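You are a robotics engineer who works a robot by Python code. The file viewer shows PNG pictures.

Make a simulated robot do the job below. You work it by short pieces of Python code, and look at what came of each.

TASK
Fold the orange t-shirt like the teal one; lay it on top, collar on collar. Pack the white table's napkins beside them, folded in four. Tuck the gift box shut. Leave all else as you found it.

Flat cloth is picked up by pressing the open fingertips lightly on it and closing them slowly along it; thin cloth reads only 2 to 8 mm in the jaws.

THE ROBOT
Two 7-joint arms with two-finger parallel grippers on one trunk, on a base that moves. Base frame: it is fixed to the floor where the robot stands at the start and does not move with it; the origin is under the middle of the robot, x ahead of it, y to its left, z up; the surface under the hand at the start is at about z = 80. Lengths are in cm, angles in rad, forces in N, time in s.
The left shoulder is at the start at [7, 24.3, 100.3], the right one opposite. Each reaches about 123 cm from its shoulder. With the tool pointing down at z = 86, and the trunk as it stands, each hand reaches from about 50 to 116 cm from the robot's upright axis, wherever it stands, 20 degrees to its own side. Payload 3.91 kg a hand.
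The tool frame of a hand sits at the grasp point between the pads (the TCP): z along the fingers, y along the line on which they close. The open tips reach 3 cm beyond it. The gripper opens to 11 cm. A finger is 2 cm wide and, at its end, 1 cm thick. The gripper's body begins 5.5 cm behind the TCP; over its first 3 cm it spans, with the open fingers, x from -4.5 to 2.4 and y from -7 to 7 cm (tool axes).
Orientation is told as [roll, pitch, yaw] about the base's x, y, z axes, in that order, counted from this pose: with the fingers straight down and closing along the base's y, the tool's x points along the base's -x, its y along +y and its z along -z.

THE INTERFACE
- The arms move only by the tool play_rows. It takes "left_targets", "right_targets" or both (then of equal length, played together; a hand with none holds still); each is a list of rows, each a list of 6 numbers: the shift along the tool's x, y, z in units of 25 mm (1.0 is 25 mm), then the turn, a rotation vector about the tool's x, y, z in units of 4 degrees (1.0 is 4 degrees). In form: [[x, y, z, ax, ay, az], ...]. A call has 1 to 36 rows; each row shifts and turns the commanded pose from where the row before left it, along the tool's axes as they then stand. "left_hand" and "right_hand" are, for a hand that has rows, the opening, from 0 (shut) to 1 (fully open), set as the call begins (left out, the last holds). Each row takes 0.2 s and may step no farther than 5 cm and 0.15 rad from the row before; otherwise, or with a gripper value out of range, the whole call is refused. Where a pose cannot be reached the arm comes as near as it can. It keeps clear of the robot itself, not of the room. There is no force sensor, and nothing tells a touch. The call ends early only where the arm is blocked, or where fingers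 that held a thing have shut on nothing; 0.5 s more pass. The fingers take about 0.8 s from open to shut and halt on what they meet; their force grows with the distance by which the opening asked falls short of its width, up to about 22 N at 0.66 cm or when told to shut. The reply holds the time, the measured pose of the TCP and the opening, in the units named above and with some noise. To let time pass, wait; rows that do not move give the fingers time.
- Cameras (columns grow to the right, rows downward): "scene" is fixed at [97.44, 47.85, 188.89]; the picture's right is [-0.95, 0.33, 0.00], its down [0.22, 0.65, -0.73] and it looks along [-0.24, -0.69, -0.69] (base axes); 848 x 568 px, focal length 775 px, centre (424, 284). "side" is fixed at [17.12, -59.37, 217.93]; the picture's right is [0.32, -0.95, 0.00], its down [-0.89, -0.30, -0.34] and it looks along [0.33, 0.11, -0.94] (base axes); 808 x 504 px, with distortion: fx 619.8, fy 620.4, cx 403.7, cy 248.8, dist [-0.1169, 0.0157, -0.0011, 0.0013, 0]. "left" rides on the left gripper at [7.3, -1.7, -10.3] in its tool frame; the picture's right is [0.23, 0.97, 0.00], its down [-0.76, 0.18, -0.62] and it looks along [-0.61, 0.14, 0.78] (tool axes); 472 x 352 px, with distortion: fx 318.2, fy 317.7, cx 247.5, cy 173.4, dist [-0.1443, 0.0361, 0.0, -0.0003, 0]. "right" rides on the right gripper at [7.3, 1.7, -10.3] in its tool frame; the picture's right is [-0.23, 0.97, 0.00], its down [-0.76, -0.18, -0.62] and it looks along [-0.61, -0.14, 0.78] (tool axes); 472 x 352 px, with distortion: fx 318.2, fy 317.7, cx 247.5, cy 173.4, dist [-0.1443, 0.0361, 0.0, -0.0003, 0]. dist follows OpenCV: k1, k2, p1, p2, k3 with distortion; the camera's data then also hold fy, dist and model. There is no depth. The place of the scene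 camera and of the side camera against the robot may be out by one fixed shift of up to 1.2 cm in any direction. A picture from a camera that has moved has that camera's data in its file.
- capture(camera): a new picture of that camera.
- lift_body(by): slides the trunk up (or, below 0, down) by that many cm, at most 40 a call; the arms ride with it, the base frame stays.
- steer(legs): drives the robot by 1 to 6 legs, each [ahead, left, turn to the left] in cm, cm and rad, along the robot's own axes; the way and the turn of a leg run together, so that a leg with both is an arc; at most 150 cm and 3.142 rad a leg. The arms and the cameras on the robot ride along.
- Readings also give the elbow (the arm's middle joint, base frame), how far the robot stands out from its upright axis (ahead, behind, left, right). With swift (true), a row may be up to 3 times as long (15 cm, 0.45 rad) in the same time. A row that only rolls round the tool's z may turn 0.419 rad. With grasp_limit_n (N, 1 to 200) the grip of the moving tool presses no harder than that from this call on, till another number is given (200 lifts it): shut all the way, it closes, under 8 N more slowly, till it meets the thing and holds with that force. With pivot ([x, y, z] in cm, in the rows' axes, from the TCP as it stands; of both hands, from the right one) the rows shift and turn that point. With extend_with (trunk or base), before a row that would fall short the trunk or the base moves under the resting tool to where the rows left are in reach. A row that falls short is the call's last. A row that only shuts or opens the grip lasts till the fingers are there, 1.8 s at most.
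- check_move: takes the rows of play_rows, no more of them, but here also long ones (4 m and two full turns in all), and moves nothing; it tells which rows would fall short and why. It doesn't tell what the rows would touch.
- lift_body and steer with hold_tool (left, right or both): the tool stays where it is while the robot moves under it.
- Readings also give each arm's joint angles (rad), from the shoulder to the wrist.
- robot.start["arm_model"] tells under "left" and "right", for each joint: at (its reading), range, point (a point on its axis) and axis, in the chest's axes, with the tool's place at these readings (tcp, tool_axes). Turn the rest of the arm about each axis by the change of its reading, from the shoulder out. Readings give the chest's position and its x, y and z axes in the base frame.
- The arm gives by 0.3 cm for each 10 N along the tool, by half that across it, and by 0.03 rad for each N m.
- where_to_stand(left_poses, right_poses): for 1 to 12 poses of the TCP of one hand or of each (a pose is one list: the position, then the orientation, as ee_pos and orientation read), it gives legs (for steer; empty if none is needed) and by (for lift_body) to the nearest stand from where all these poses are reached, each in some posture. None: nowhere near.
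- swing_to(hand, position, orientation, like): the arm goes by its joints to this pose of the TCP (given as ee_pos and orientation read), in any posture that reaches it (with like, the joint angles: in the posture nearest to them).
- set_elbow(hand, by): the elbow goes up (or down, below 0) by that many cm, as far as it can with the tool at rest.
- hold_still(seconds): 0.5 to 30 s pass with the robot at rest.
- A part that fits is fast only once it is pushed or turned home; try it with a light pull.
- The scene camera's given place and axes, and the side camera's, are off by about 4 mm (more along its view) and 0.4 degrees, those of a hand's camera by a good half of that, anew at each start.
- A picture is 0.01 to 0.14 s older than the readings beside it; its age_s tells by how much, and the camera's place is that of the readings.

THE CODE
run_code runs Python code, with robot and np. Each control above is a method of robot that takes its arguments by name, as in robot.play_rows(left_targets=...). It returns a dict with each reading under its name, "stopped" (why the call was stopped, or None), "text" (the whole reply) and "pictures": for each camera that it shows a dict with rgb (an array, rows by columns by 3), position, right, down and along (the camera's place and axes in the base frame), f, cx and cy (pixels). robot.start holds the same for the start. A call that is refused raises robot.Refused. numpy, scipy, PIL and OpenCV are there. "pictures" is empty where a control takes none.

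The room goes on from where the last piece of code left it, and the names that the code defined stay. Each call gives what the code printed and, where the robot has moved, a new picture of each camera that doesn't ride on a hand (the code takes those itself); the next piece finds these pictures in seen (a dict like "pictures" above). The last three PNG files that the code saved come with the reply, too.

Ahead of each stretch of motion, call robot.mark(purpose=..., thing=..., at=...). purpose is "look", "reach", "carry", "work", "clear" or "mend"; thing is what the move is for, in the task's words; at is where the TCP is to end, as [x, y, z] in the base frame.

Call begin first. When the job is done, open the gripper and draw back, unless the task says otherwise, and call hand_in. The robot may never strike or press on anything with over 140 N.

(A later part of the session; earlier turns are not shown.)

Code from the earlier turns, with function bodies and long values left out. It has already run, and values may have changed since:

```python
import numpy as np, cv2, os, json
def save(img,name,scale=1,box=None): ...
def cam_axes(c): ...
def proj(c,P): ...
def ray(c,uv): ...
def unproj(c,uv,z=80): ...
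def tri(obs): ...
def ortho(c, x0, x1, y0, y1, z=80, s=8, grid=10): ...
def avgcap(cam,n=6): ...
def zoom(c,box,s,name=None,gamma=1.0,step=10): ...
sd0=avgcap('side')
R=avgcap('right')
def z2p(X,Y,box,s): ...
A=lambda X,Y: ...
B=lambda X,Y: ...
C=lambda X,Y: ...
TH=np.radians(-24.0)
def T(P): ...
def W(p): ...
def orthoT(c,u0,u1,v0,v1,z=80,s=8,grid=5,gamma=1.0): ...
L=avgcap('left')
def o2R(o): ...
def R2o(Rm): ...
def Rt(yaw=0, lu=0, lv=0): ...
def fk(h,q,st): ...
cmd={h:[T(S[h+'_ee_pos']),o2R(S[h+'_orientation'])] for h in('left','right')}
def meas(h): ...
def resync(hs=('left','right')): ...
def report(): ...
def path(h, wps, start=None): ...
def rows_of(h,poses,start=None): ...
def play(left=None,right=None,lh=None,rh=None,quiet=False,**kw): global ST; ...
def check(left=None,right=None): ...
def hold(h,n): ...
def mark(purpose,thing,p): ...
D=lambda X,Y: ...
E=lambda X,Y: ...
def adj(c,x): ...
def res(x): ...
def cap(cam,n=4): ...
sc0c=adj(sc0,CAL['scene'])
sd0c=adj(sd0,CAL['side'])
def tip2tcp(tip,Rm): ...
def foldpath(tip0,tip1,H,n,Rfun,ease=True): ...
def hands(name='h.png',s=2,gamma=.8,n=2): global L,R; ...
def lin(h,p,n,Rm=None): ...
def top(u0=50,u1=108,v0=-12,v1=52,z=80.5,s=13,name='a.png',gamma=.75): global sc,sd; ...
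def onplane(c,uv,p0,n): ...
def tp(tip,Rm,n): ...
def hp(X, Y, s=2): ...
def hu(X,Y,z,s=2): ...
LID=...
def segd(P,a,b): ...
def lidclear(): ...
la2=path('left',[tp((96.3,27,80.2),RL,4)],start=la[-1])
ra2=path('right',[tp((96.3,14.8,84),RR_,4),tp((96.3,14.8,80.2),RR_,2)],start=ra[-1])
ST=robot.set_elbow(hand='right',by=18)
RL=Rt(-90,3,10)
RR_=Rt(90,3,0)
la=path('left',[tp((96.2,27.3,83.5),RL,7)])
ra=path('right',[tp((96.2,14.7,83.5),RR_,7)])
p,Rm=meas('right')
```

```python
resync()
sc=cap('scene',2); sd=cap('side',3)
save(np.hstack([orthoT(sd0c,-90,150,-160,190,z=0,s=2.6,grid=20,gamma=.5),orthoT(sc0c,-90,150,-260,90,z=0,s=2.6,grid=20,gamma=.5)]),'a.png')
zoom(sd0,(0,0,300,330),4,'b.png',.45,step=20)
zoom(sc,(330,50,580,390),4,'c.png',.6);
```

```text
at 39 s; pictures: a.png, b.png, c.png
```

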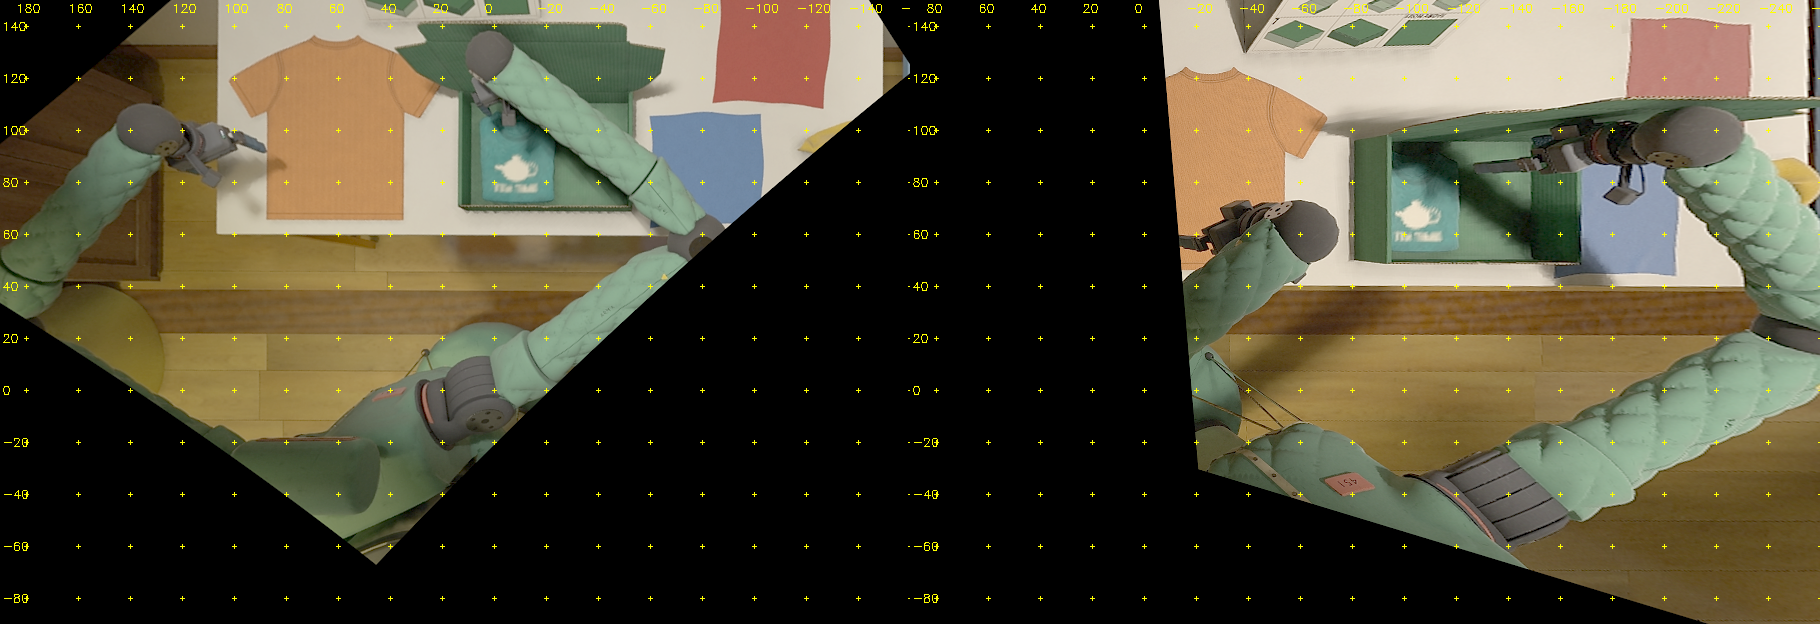

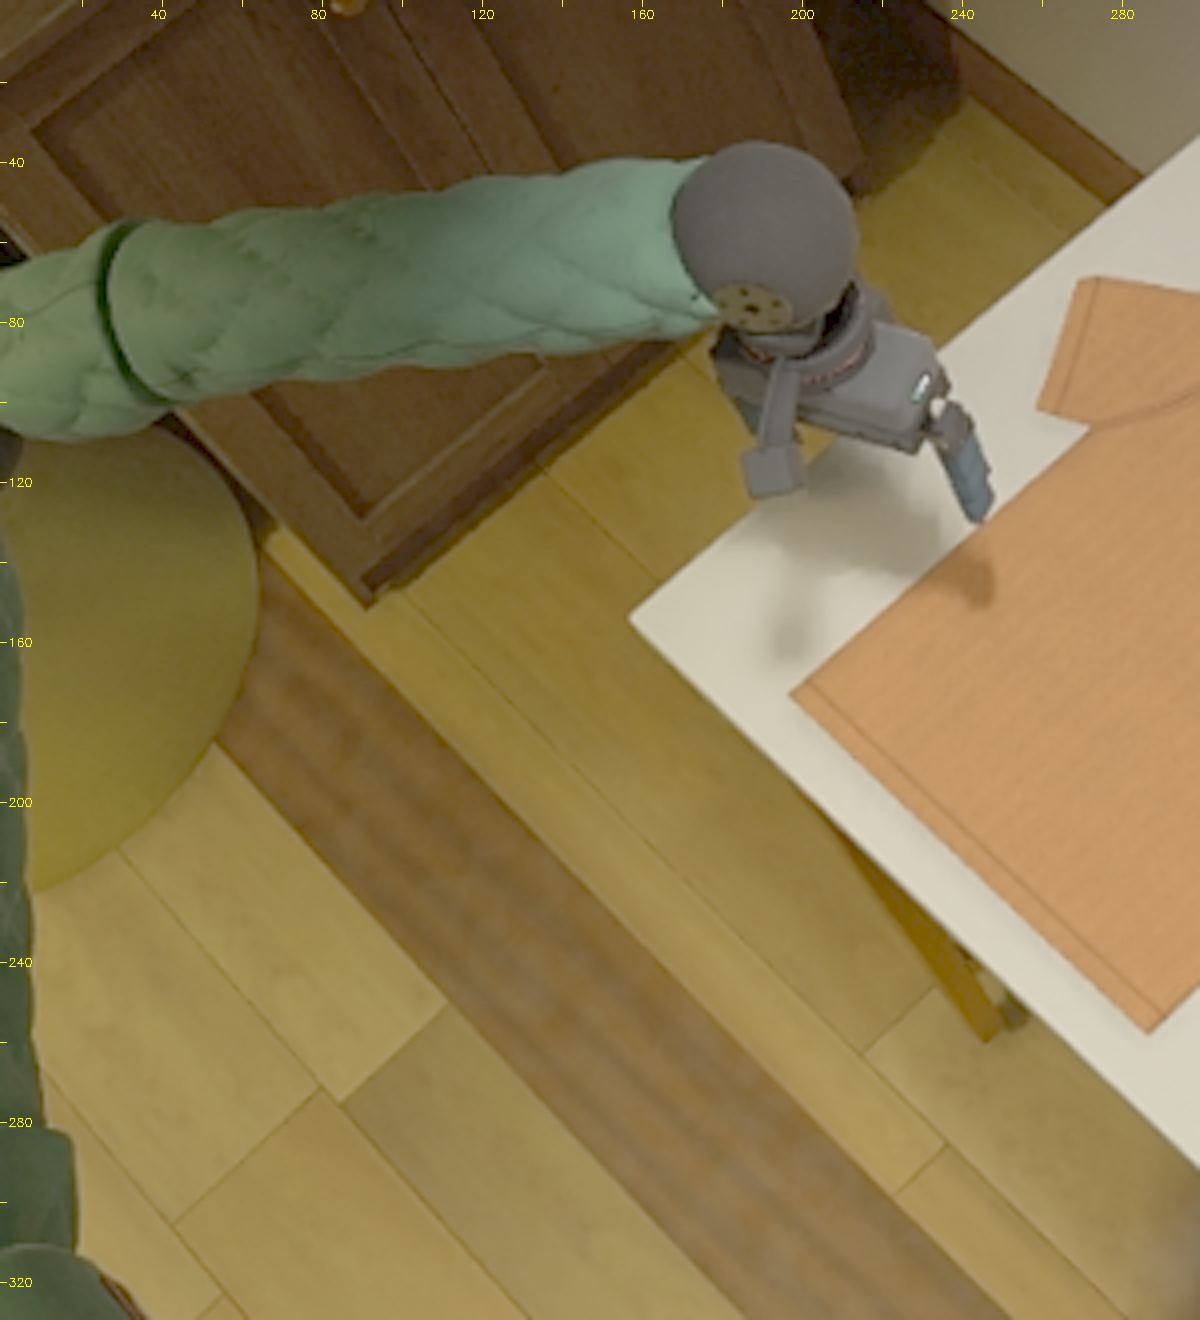

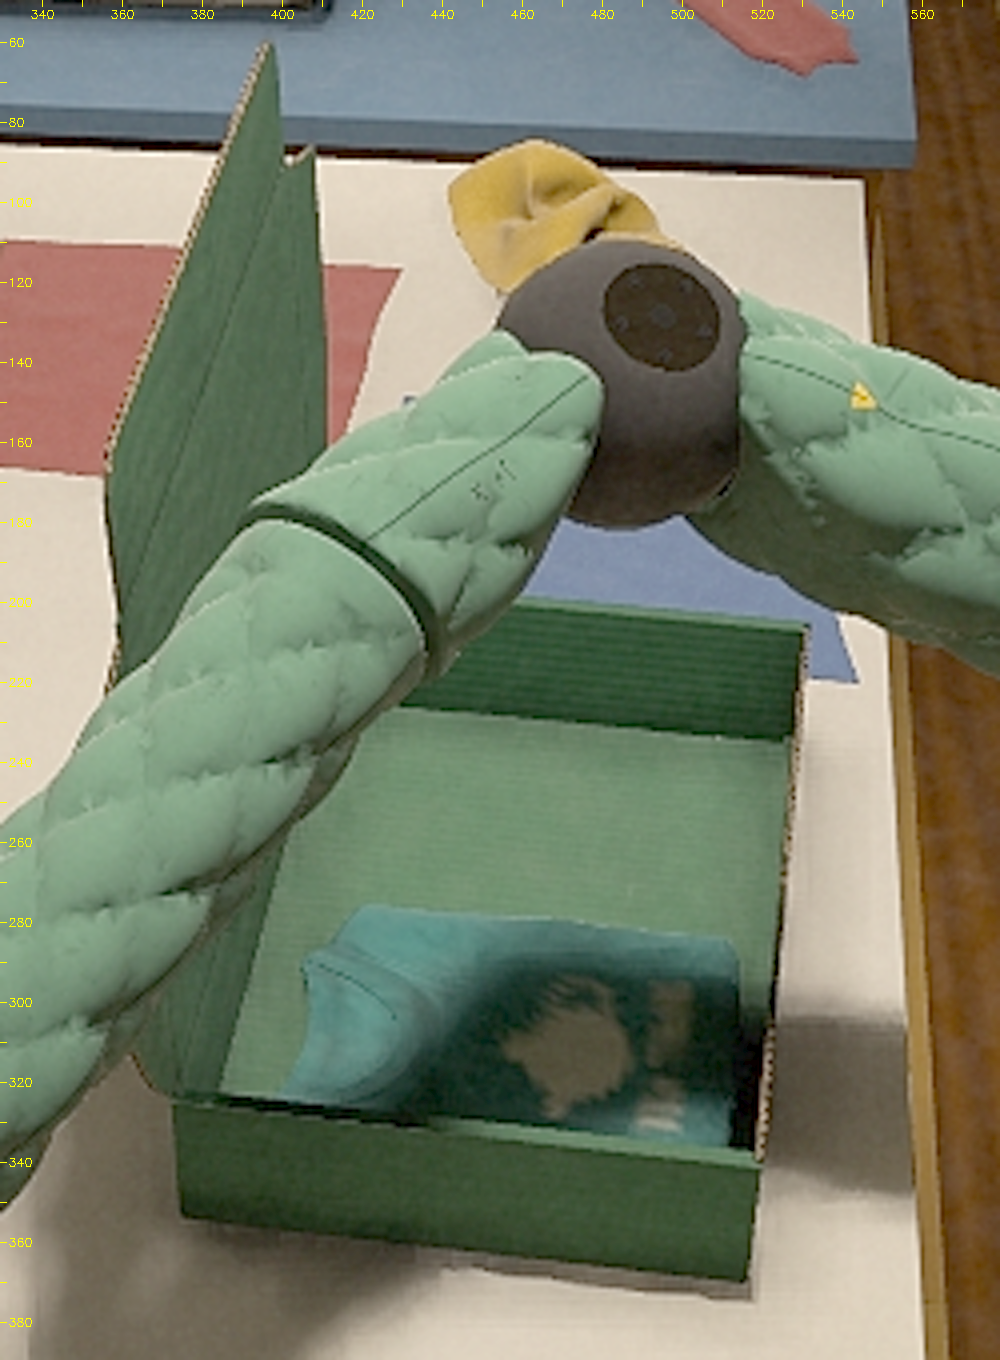

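```python
def basepose():
    x,y,h=ST['robot x, y, heading']; p=T([x,y,0]); return p[0],p[1],h-TH
def leg_to(u,v,hd):
    u0,v0,h0=basepose(); th=np.radians(hd)-h0; a=-(h0+th/2)
    d=np.array([[np.cos(a),-np.sin(a)],[np.sin(a),np.cos(a)]])@np.array([u-u0,v-v0])/np.sinc(th/2/np.pi)
    return [float(d[0]),float(d[1]),float(th)]
print(leg_to(-2,27,0))
mark('mend','orange t-shirt',cmd['right'][0])
ST=robot.steer(legs=[leg_to(-2,27,0)],hold_tool='both'); print(ST['text']); print(basepose()); report(); lidclear(); resync()
top(50,108,-62,35,z=81.5,s=9)
```

```text
[3.69346639237086, 27.023844790663638, -0.4218790204786391]
t: 45.1
left_ee_pos: [99.24, -13.48, 86.75]
left_orientation: [-0.047, -0.208, -1.992]
left_finger_gap: 3.66
left_joint angles: [1.527, 0.302, -1.349, 1.086, 1.609, -1.613, -0.791]
left_elbow: [78.6, 34.7, 99.0]
right_ee_pos: [92.65, -24.41, 88.31]
right_orientation: [0.031, -0.005, 1.152]
right_finger_gap: 3.66
right_joint angles: [1.93, 0.367, -2.075, 1.197, 2.042, -1.381, -0.878]
right_elbow: [43.6, -34.4, 117.0]
trunk travel left (down, up): [-45.0, 49.0]
robot x, y, heading: [9.33, 25.39, -0.421]
stands out: [105.0, 27.0, 46.0, 51.0]
chest position: [10.24, 24.87, 100.43]
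chest axes: [[0.9128, -0.4083, -0.0128], [0.4083, 0.9129, 0.0004], [0.0115, -0.0056, 0.9999]]
(np.float64(-1.803664247889102), np.float64(26.989772049442852), np.float64(-0.002120979521360866))
left p [96.14 28.05 86.75] err [-0.06  0.05 -0.23] rot err [-0.23  0.   -0.11] gap 3.66 elb [57.69 63.67 99.  ] q [ 1.53  0.3  -1.35  1.09  1.61 -1.61 -0.79]
right p [94.57 15.38 88.31] err [ 0.04  0.15 -0.18] rot err [ 0.29  0.   -0.17] gap 3.66 elb [ 53.82 -13.69 117.  ] q [ 1.93  0.37 -2.08  1.2   2.04 -1.38 -0.88]
t 45.1 stopped None chest [ -0.76  26.88 100.43]
left wrist [ 97.04  31.97 105.32] forearm axis to lid 39.9
right wrist [ 95.16  15.29 107.3 ] forearm axis to lid 11.2
at 45 s; pictures: scene, side, a.png
```

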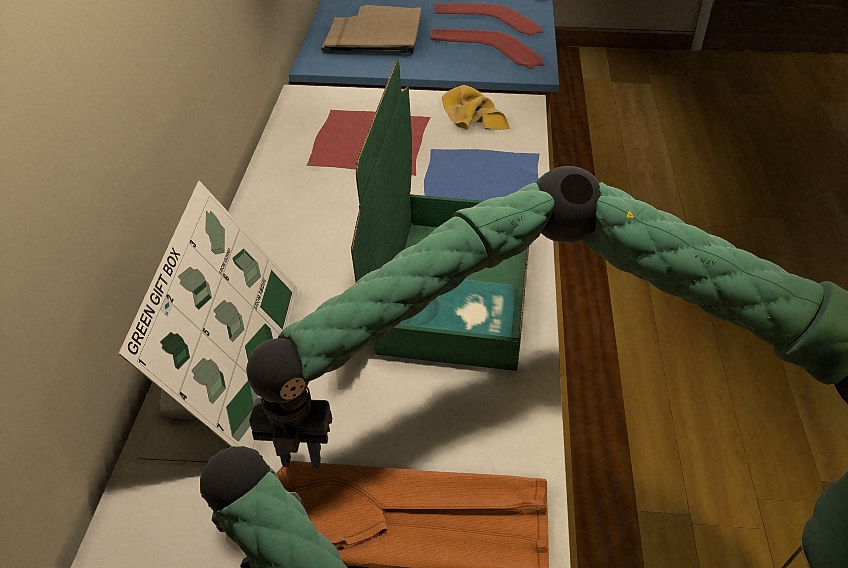

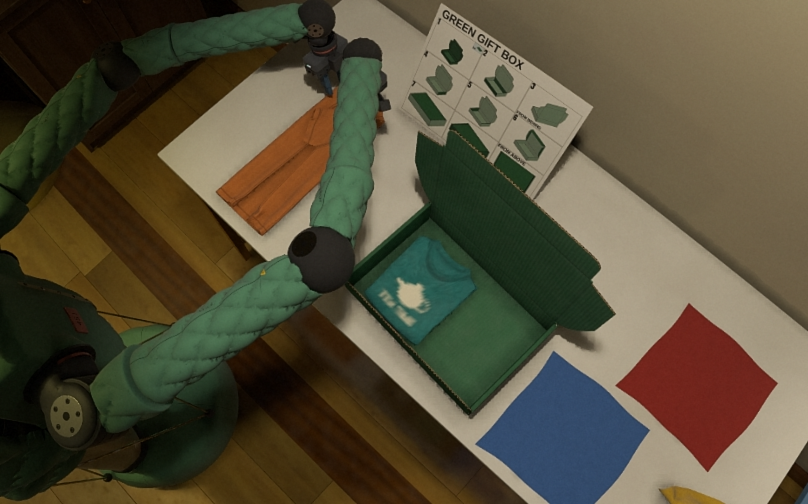

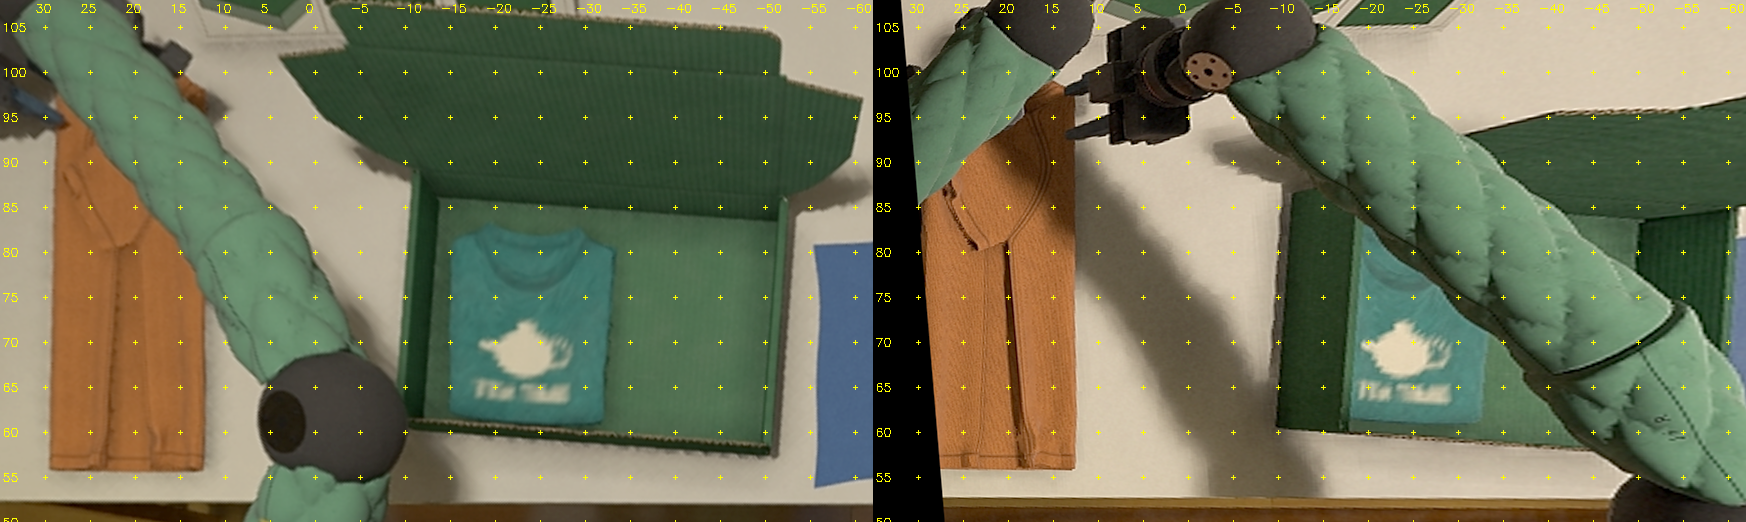

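```python
LID[:,0]+=2; LID[:,1]-=1
mark('reach','orange t-shirt',(96.3,14.7,83.3))
play(left=path('left',[tp((96.2,27.2,82),RL,5)]),right=path('right',[tp((96.2,14.7,82),RR_,5)]),lh=3.7,rh=3.7); lidclear()
resync()
play(left=path('left',[tp((96.2,27.2,80.8),RL,2),tp((96.2,27.2,80.25),RL,2)]),right=path('right',[tp((96.2,14.7,80.7),RR_,2),tp((96.2,14.7,80.1),RR_,2)]))
hands()
```

```text
left p [96.3  27.73 84.96] err [-0.06  0.    0.01] rot err [-0.09 -0.05  0.36] gap 3.66 elb [57.88 62.99 98.4 ] q [ 1.52  0.29 -1.36  1.07  1.59 -1.62 -0.78]
right p [96.32 14.65 85.08] err [-0.04 -0.05  0.08] rot err [0.29 0.04 0.  ] gap 3.66 elb [ 54.98 -12.85 114.3 ] q [ 1.87  0.35 -2.06  1.13  2.03 -1.39 -0.92]
t 47.2 stopped None chest [ -0.77  26.87 100.43]
left wrist [ 97.25  31.06 103.64] forearm axis to lid 39.5
right wrist [ 97.32  14.56 104.05] forearm axis to lid 12.5
left p [96.31 27.76 83.45] err [-0.04  0.04  0.25] rot err [-0.03 -0.05 -0.16] gap 3.63 elb [57.83 62.86 97.6 ] q [ 1.5   0.29 -1.37  1.07  1.58 -1.61 -0.8 ]
right p [96.37 14.73 83.39] err [0.01 0.03 0.29] rot err [-0.11 -0.08  0.  ] gap 3.66 elb [ 55.27 -12.28 113.8 ] q [ 1.86  0.34 -2.09  1.12  2.04 -1.36 -0.92]
t 48.4 stopped None chest [ -0.87  26.88 100.43]
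at 48 s; pictures: scene, side, h.png
```

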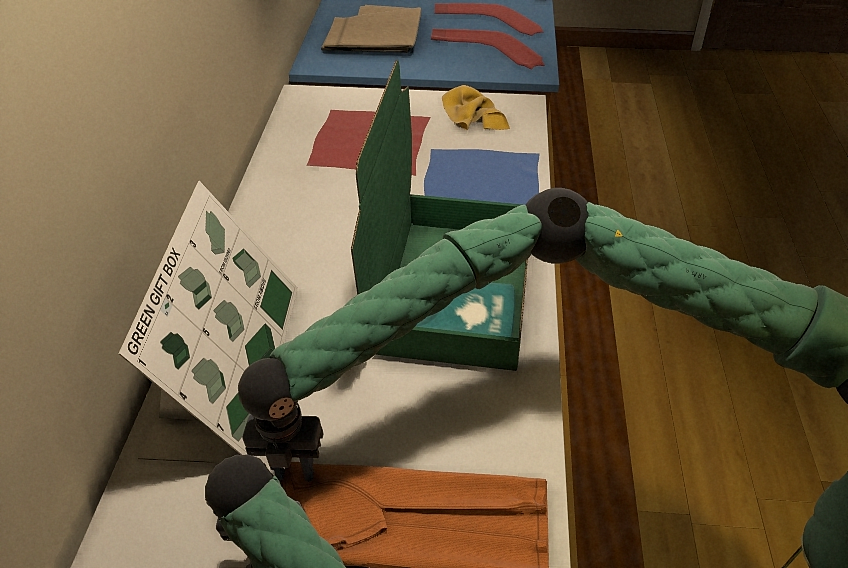

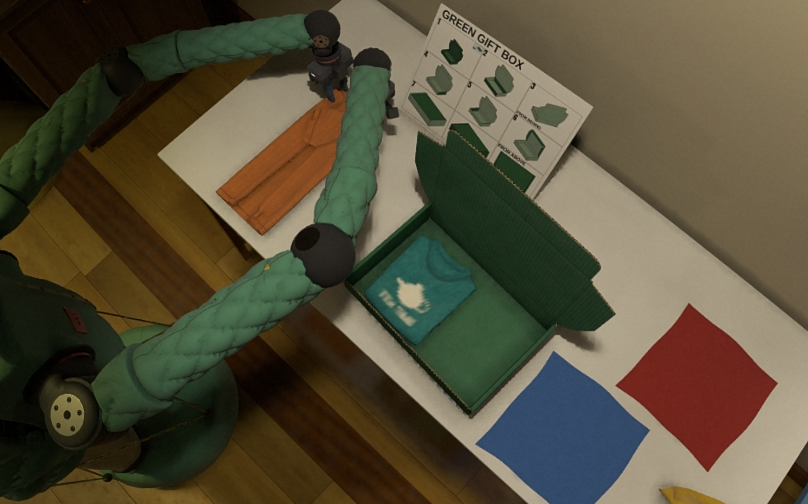

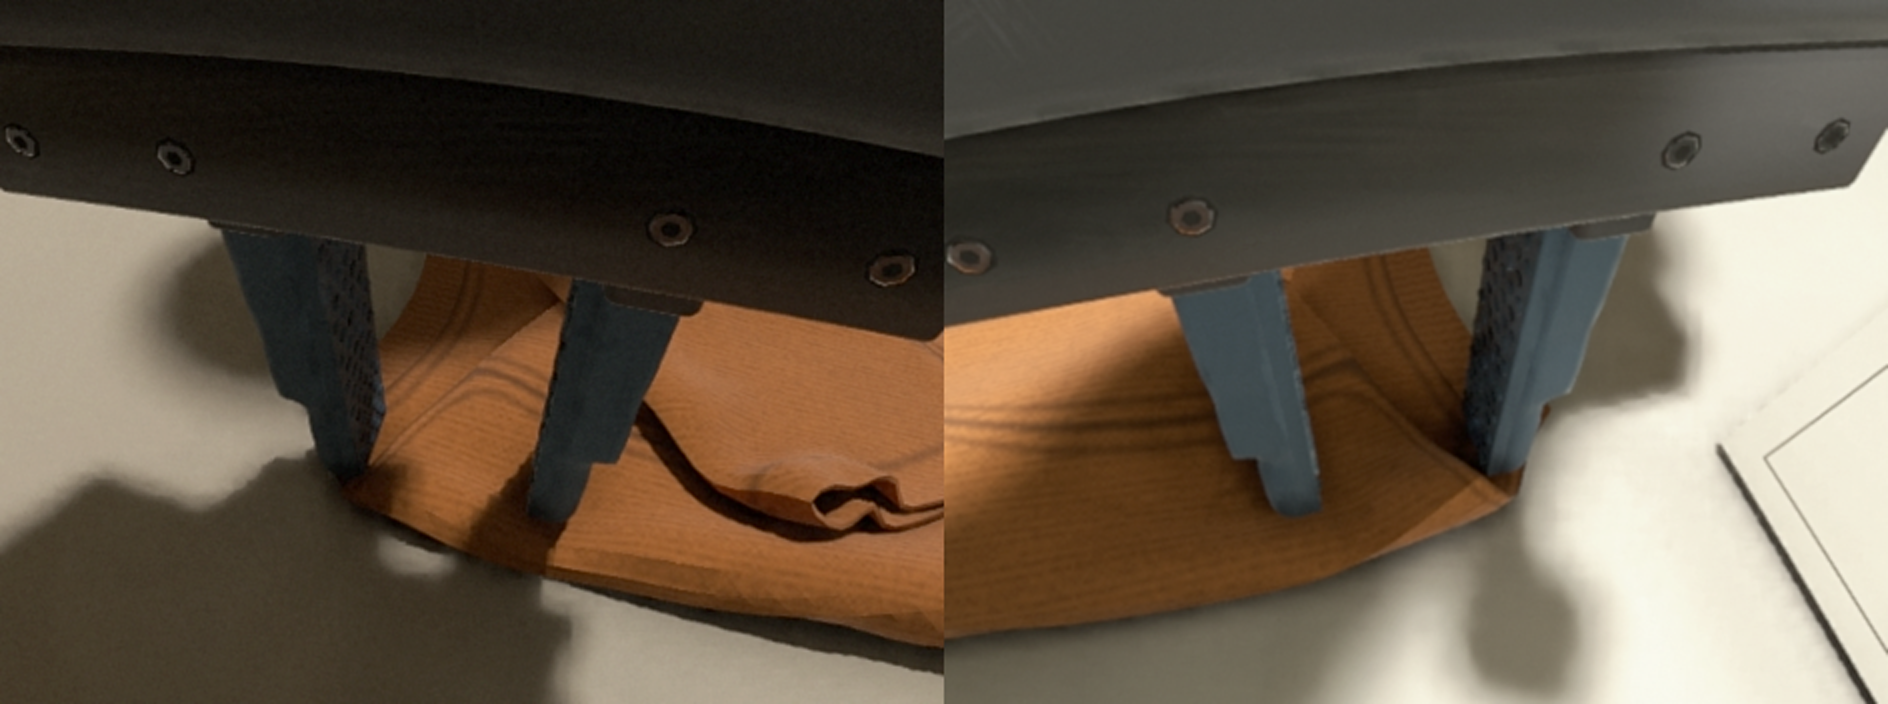

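```python
def rel(h,d,n): return lin(h,cmd[h][0]+np.array(d,float),n)
play(left=rel('left',(-1.1,0,0),12),right=rel('right',(-1.1,0,0),12),lh=0,rh=0,grasp_limit_n=7)
hands()
lf=foldpath((95.1,27.2,80.25),(59.6,27.9,82.8),13,24,lambda s:Rt(-90,3-43*s,10))
rf=foldpath((95.1,14.7,80.1),(59.6,15.0,82.8),13,24,lambda s:Rt(90,3-43*s,-8*s))
print(check(left=lf,right=rf))
```

```text
left p [95.31 27.7  83.5 ] err [ 0.06 -0.02  0.3 ] rot err [ 0.2  -0.22 -0.3 ] gap 0.86 elb [57.69 63.67 97.3 ] q [ 1.5   0.3  -1.36  1.11  1.57 -1.61 -0.77]
right p [95.32 14.77 83.42] err [0.07 0.07 0.32] rot err [-0.29 -0.08 -0.11] gap 0.36 elb [ 55.01 -13.16 114.  ] q [ 1.87  0.35 -2.08  1.16  2.02 -1.36 -0.89]
t 53.9 stopped None chest [ -0.87  26.89 100.42]
every row is in reach
at 55 s; pictures: scene, side, h.png
```

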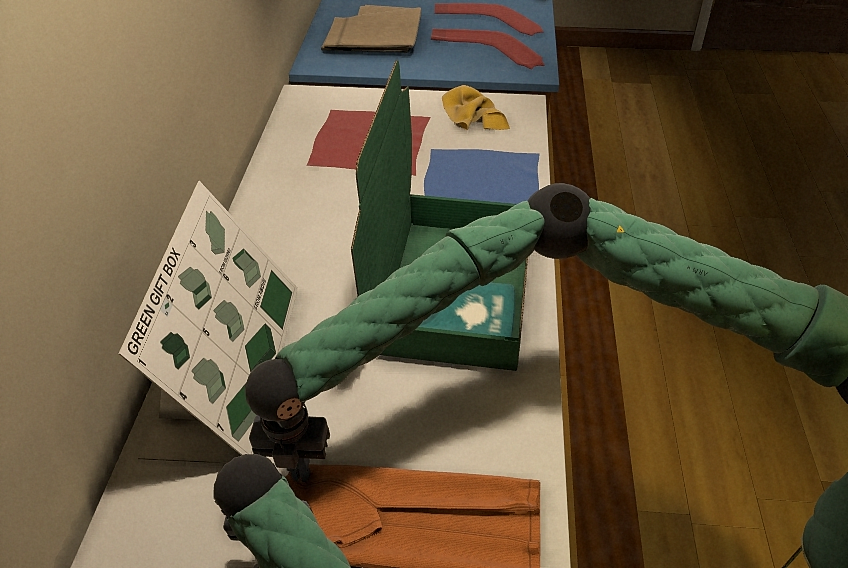

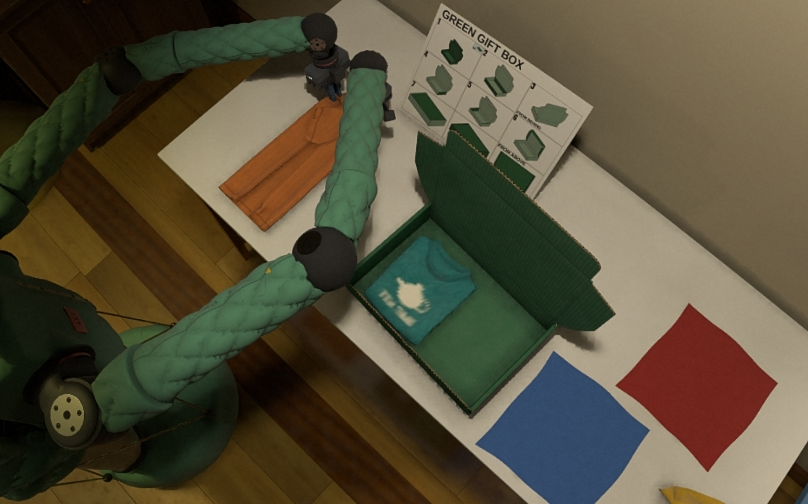

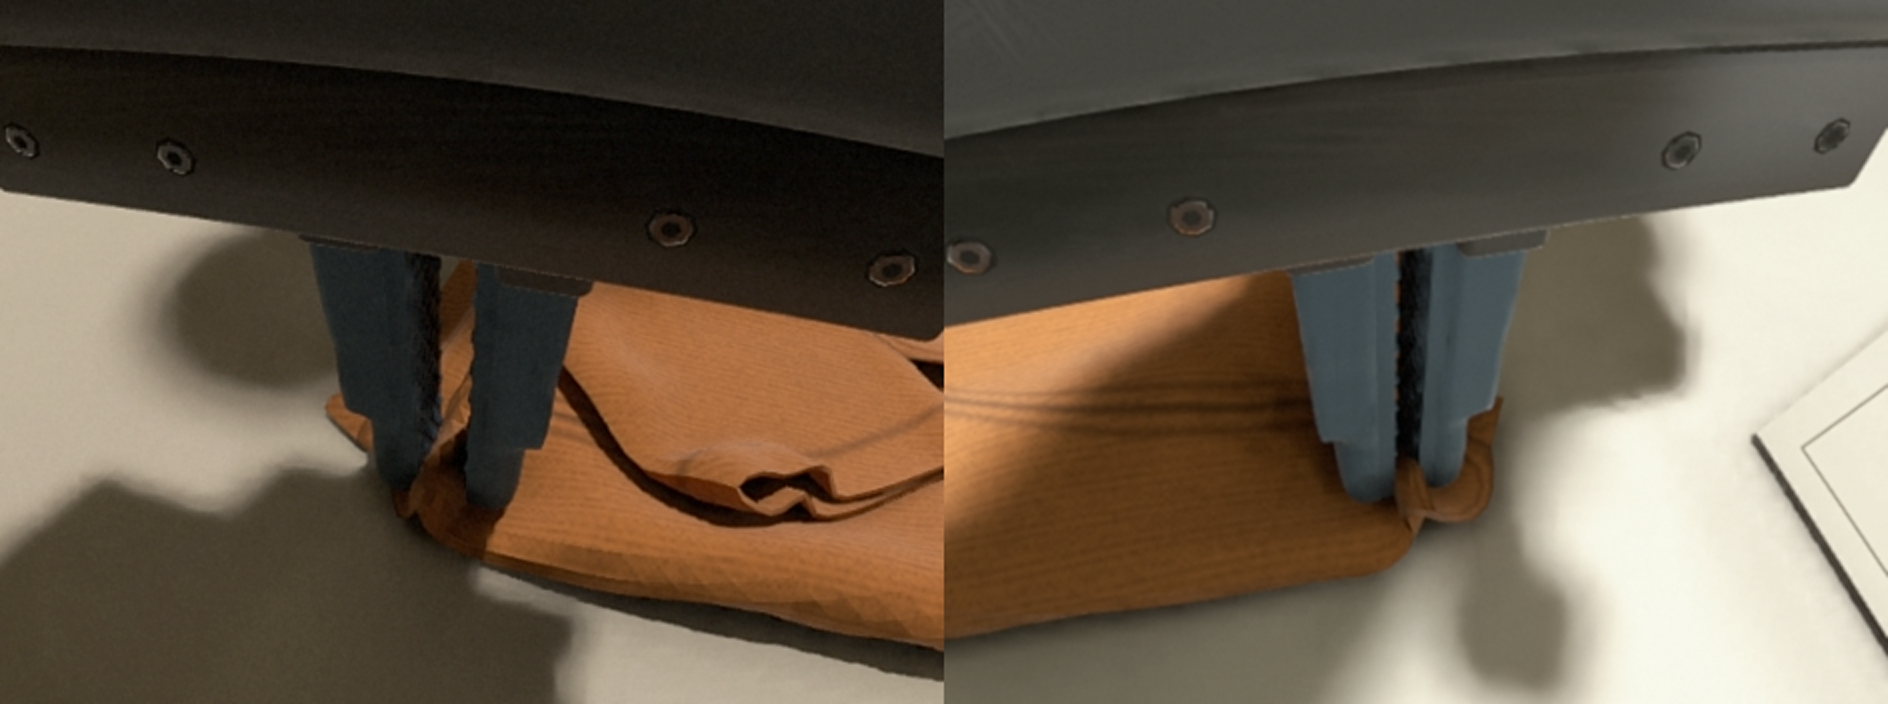

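```python
lf=hold('left',2)+foldpath((95.1,27.2,80.25),(60.2,27.7,82.9),13.5,22,lambda s:Rt(-90,3-46*s,10))
rf=hold('right',2)+foldpath((95.1,14.7,80.1),(60.2,15.1,82.9),13.5,22,lambda s:Rt(90,3-46*s,-8*s))
mark('work','orange t-shirt',lf[-1][0])
play(left=lf[:11],right=rf[:11],lh=0,rh=0,grasp_limit_n=20)
hands()
sc=cap('scene',2); zoom(sc,(240,380,580,568),4,'a.png',.7);
```

```text
left p [81.04 27.98 97.27] err [-0.02  0.08  0.14] rot err [ 0.19 -0.13 -0.27] gap 0.73 elb [ 53.67  74.91 103.5 ] q [ 1.62  0.52 -1.33  1.7   1.44 -1.55 -0.4 ]
right p [80.99 14.7  97.12] err [-0.06  0.02  0.04] rot err [-0.31 -0.04  0.07] gap 0.26 elb [ 44.19 -24.77 125.8 ] q [ 2.18  0.59 -2.1   1.75  1.82 -1.15 -0.53]
t 58.0 stopped None chest [ -1.04  26.88 100.37]
at 59 s; pictures: scene, side, h.png, a.png
```

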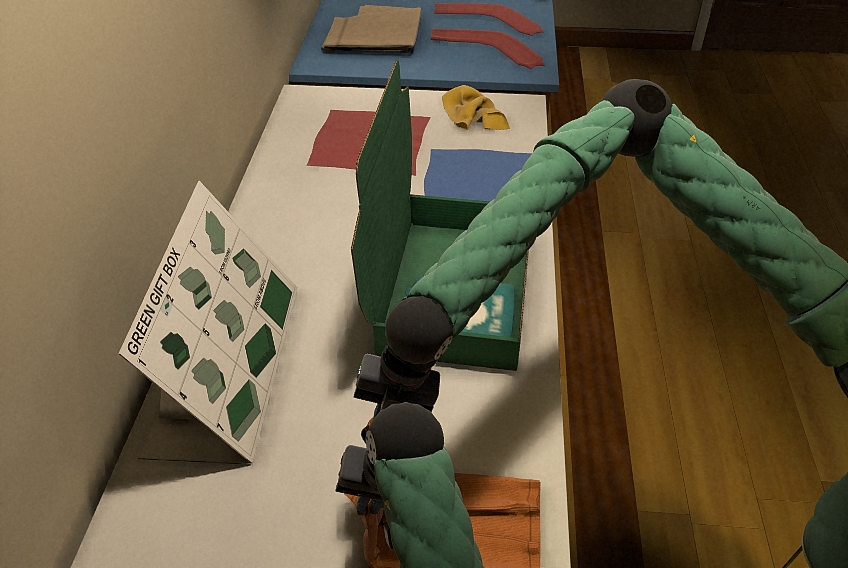

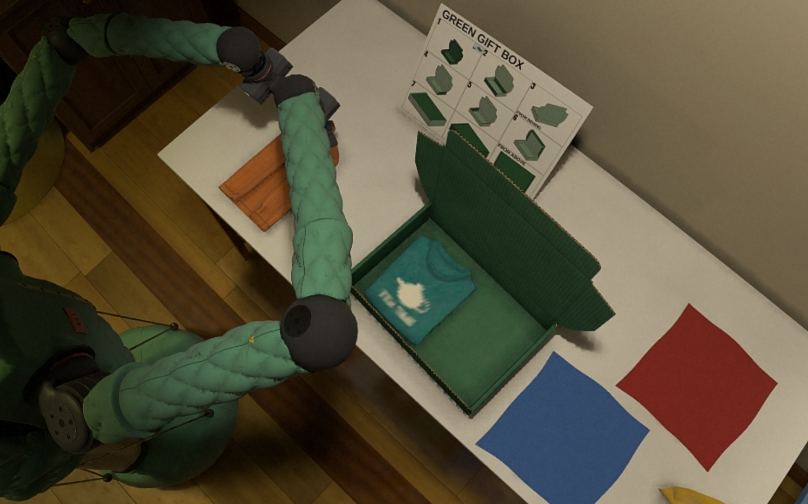

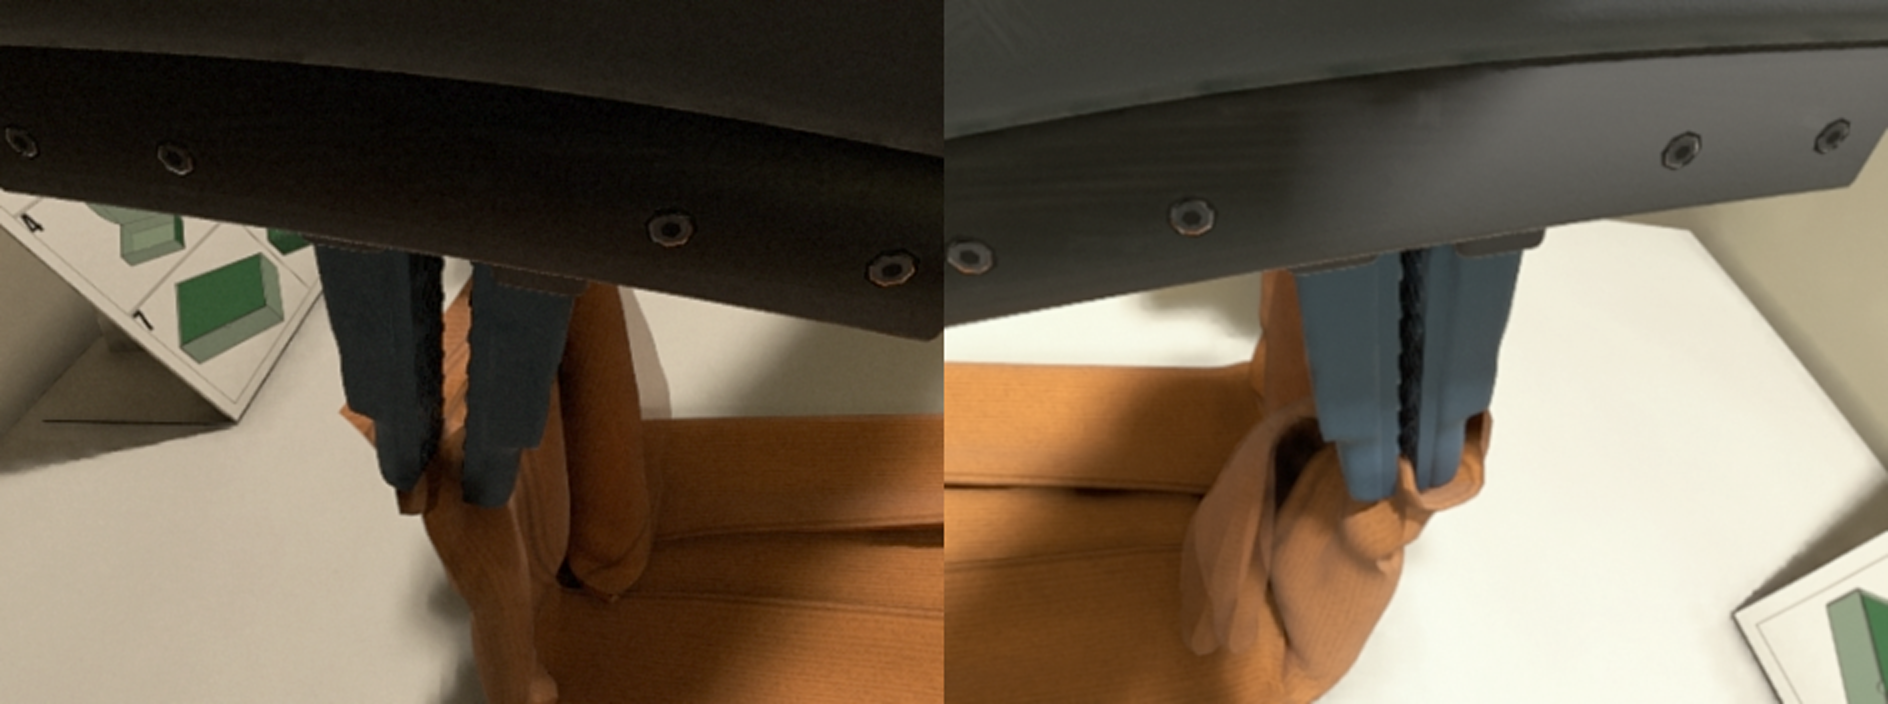

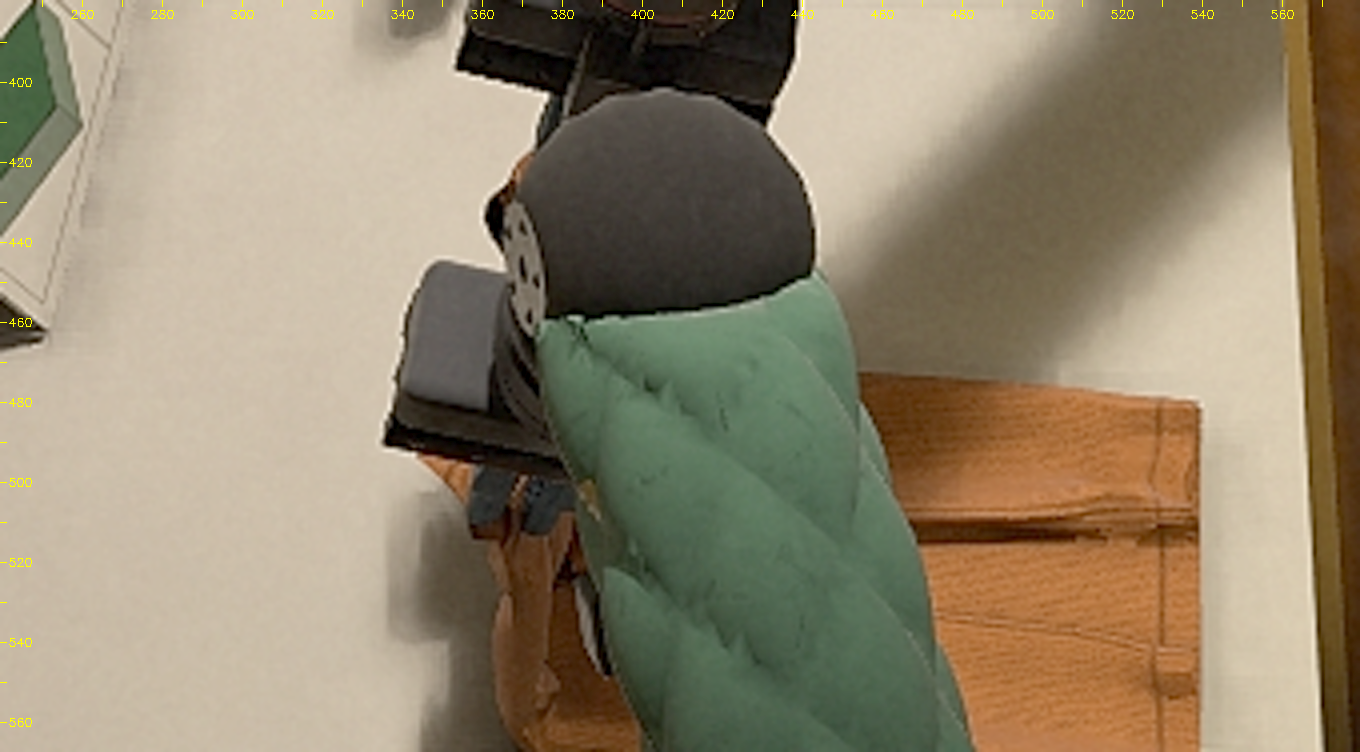

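```python
play(left=lf[11:],right=rf[11:])
hands(); top(46,90,0,44,z=81.5,s=18)
```

```text
left p [58.17 28.32 85.13] err [0.01 0.15 0.08] rot err [ 0.21  0.18 -0.38] gap 0.73 elb [50.05 81.07 97.2 ] q [ 1.5   0.66 -1.52  2.41  0.76 -1.57  0.16]
right p [58.14 14.73 84.98] err [-0.03  0.01 -0.09] rot err [-0.27 -0.08 -0.08] gap 0.26 elb [ 40.78 -33.07 119.5 ] q [ 2.12  0.78 -2.19  2.49  0.8  -1.15  0.37]
t 66.8 stopped None chest [ -1.2   26.86 100.14]
at 69 s; pictures: scene, side, h.png, a.png
```

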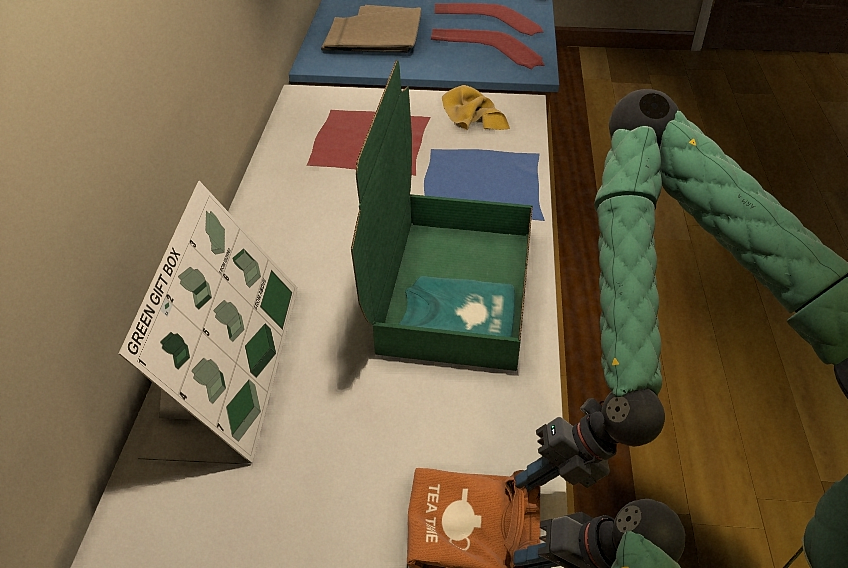

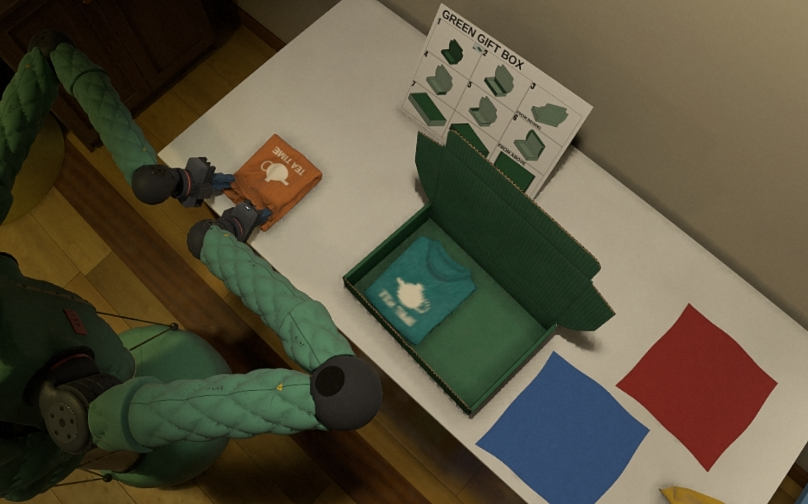

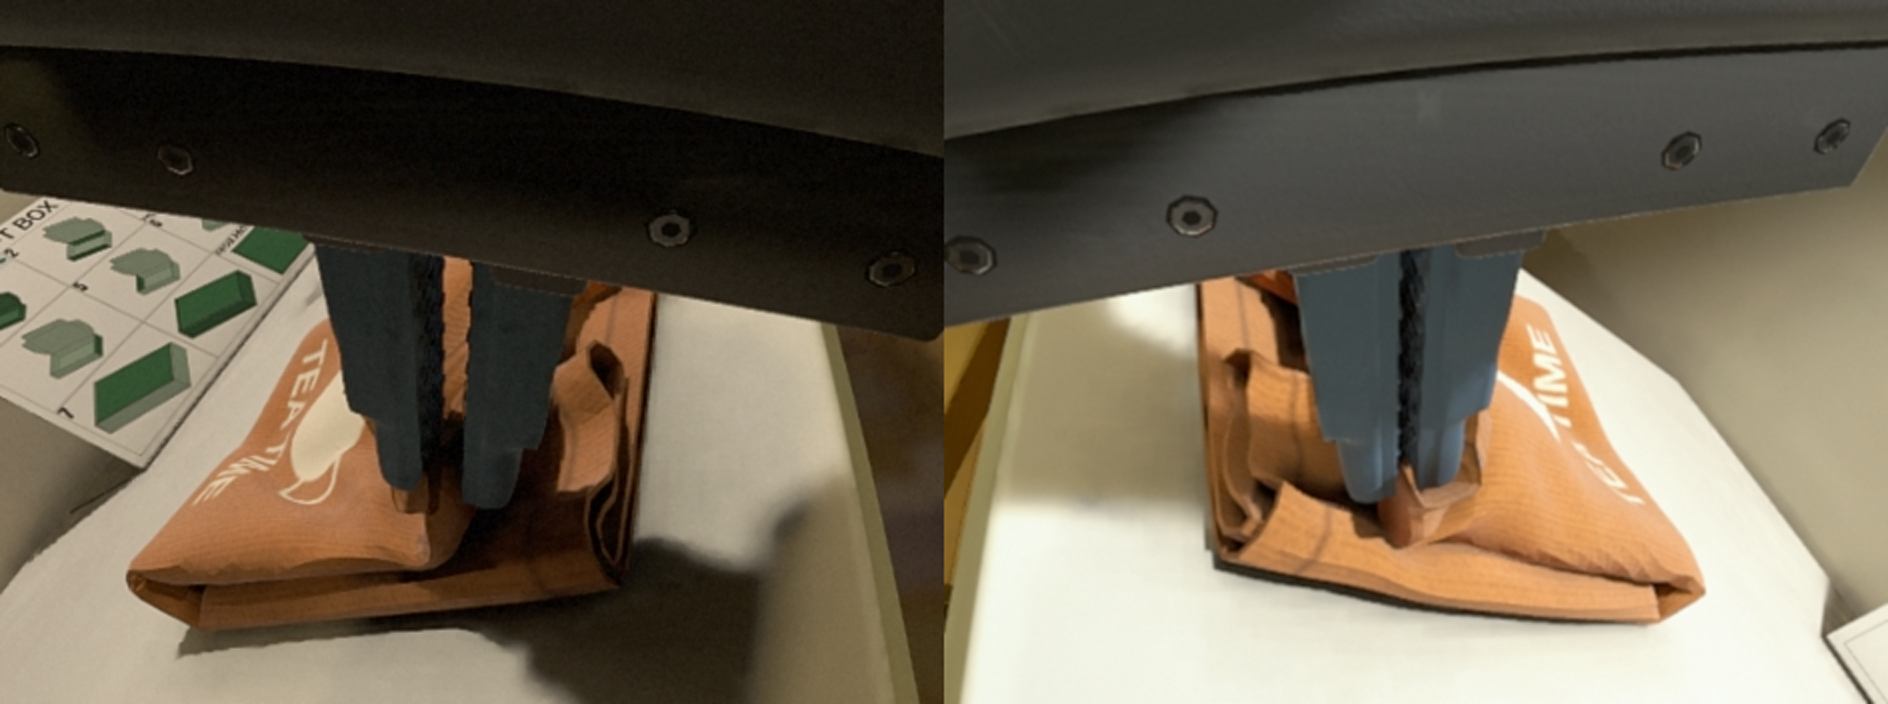

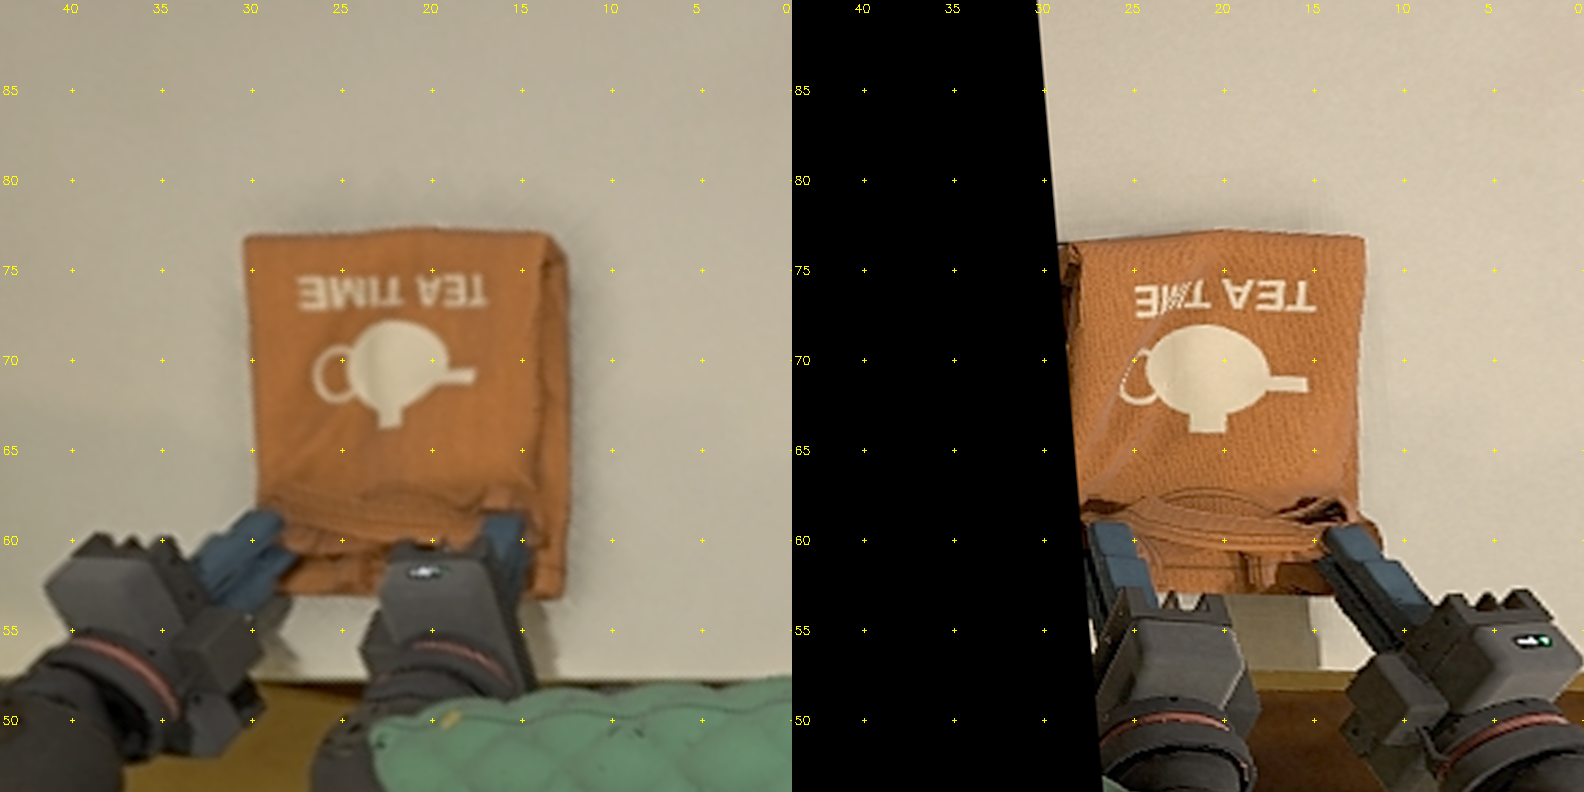

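```python
la=path('left',[tp((60.1,27.7,82.9),Rt(-90,-41,10),2),tp((58,27.7,82.5),Rt(-90,-25,10),4),tp((54,27.9,82.2),Rt(-90,-8,10),4),tp((53,30,86),Rt(-90,-3,10),3),tp((60,41,91),Rt(-90,0,10),4)])
ra=path('right',[tp((60.1,15.1,82.9),Rt(90,-41,-8),2),tp((58,15.1,82.5),Rt(90,-25,-8),4),tp((54,15,82.2),Rt(90,-8,-6),4),tp((53.5,14.5,86),Rt(72,-3,-3),3),tp((60,16,89),Rt(42,0,0),4)])
print(check(left=la,right=ra))
mark('clear','orange t-shirt',ra[-1][0])
play(left=la,right=ra,lh=2.4,rh=2.2,grasp_limit_n=200)
hands(); top(46,90,0,44,z=81.8,s=18)
```

```text
every row is in reach
left p [60.03 41.75 94.06] err [0.03 0.23 0.11] rot err [ 0.03  0.11 -0.04] gap 2.41 elb [ 42.41  90.36 100.4 ] q [ 1.54  0.88 -1.26  2.15  1.76 -1.65 -0.27]
right p [60.   16.04 91.99] err [ 0.    0.04 -0.01] rot err [-0.28  0.14 -0.01] gap 2.18 elb [ 40.54 -27.38 128.2 ] q [ 2.28  0.64 -2.16  2.13  1.99 -1.2   0.51]
t 76.6 stopped None chest [ -1.17  26.97 100.47]
at 77 s; pictures: scene, side, h.png, a.png
```

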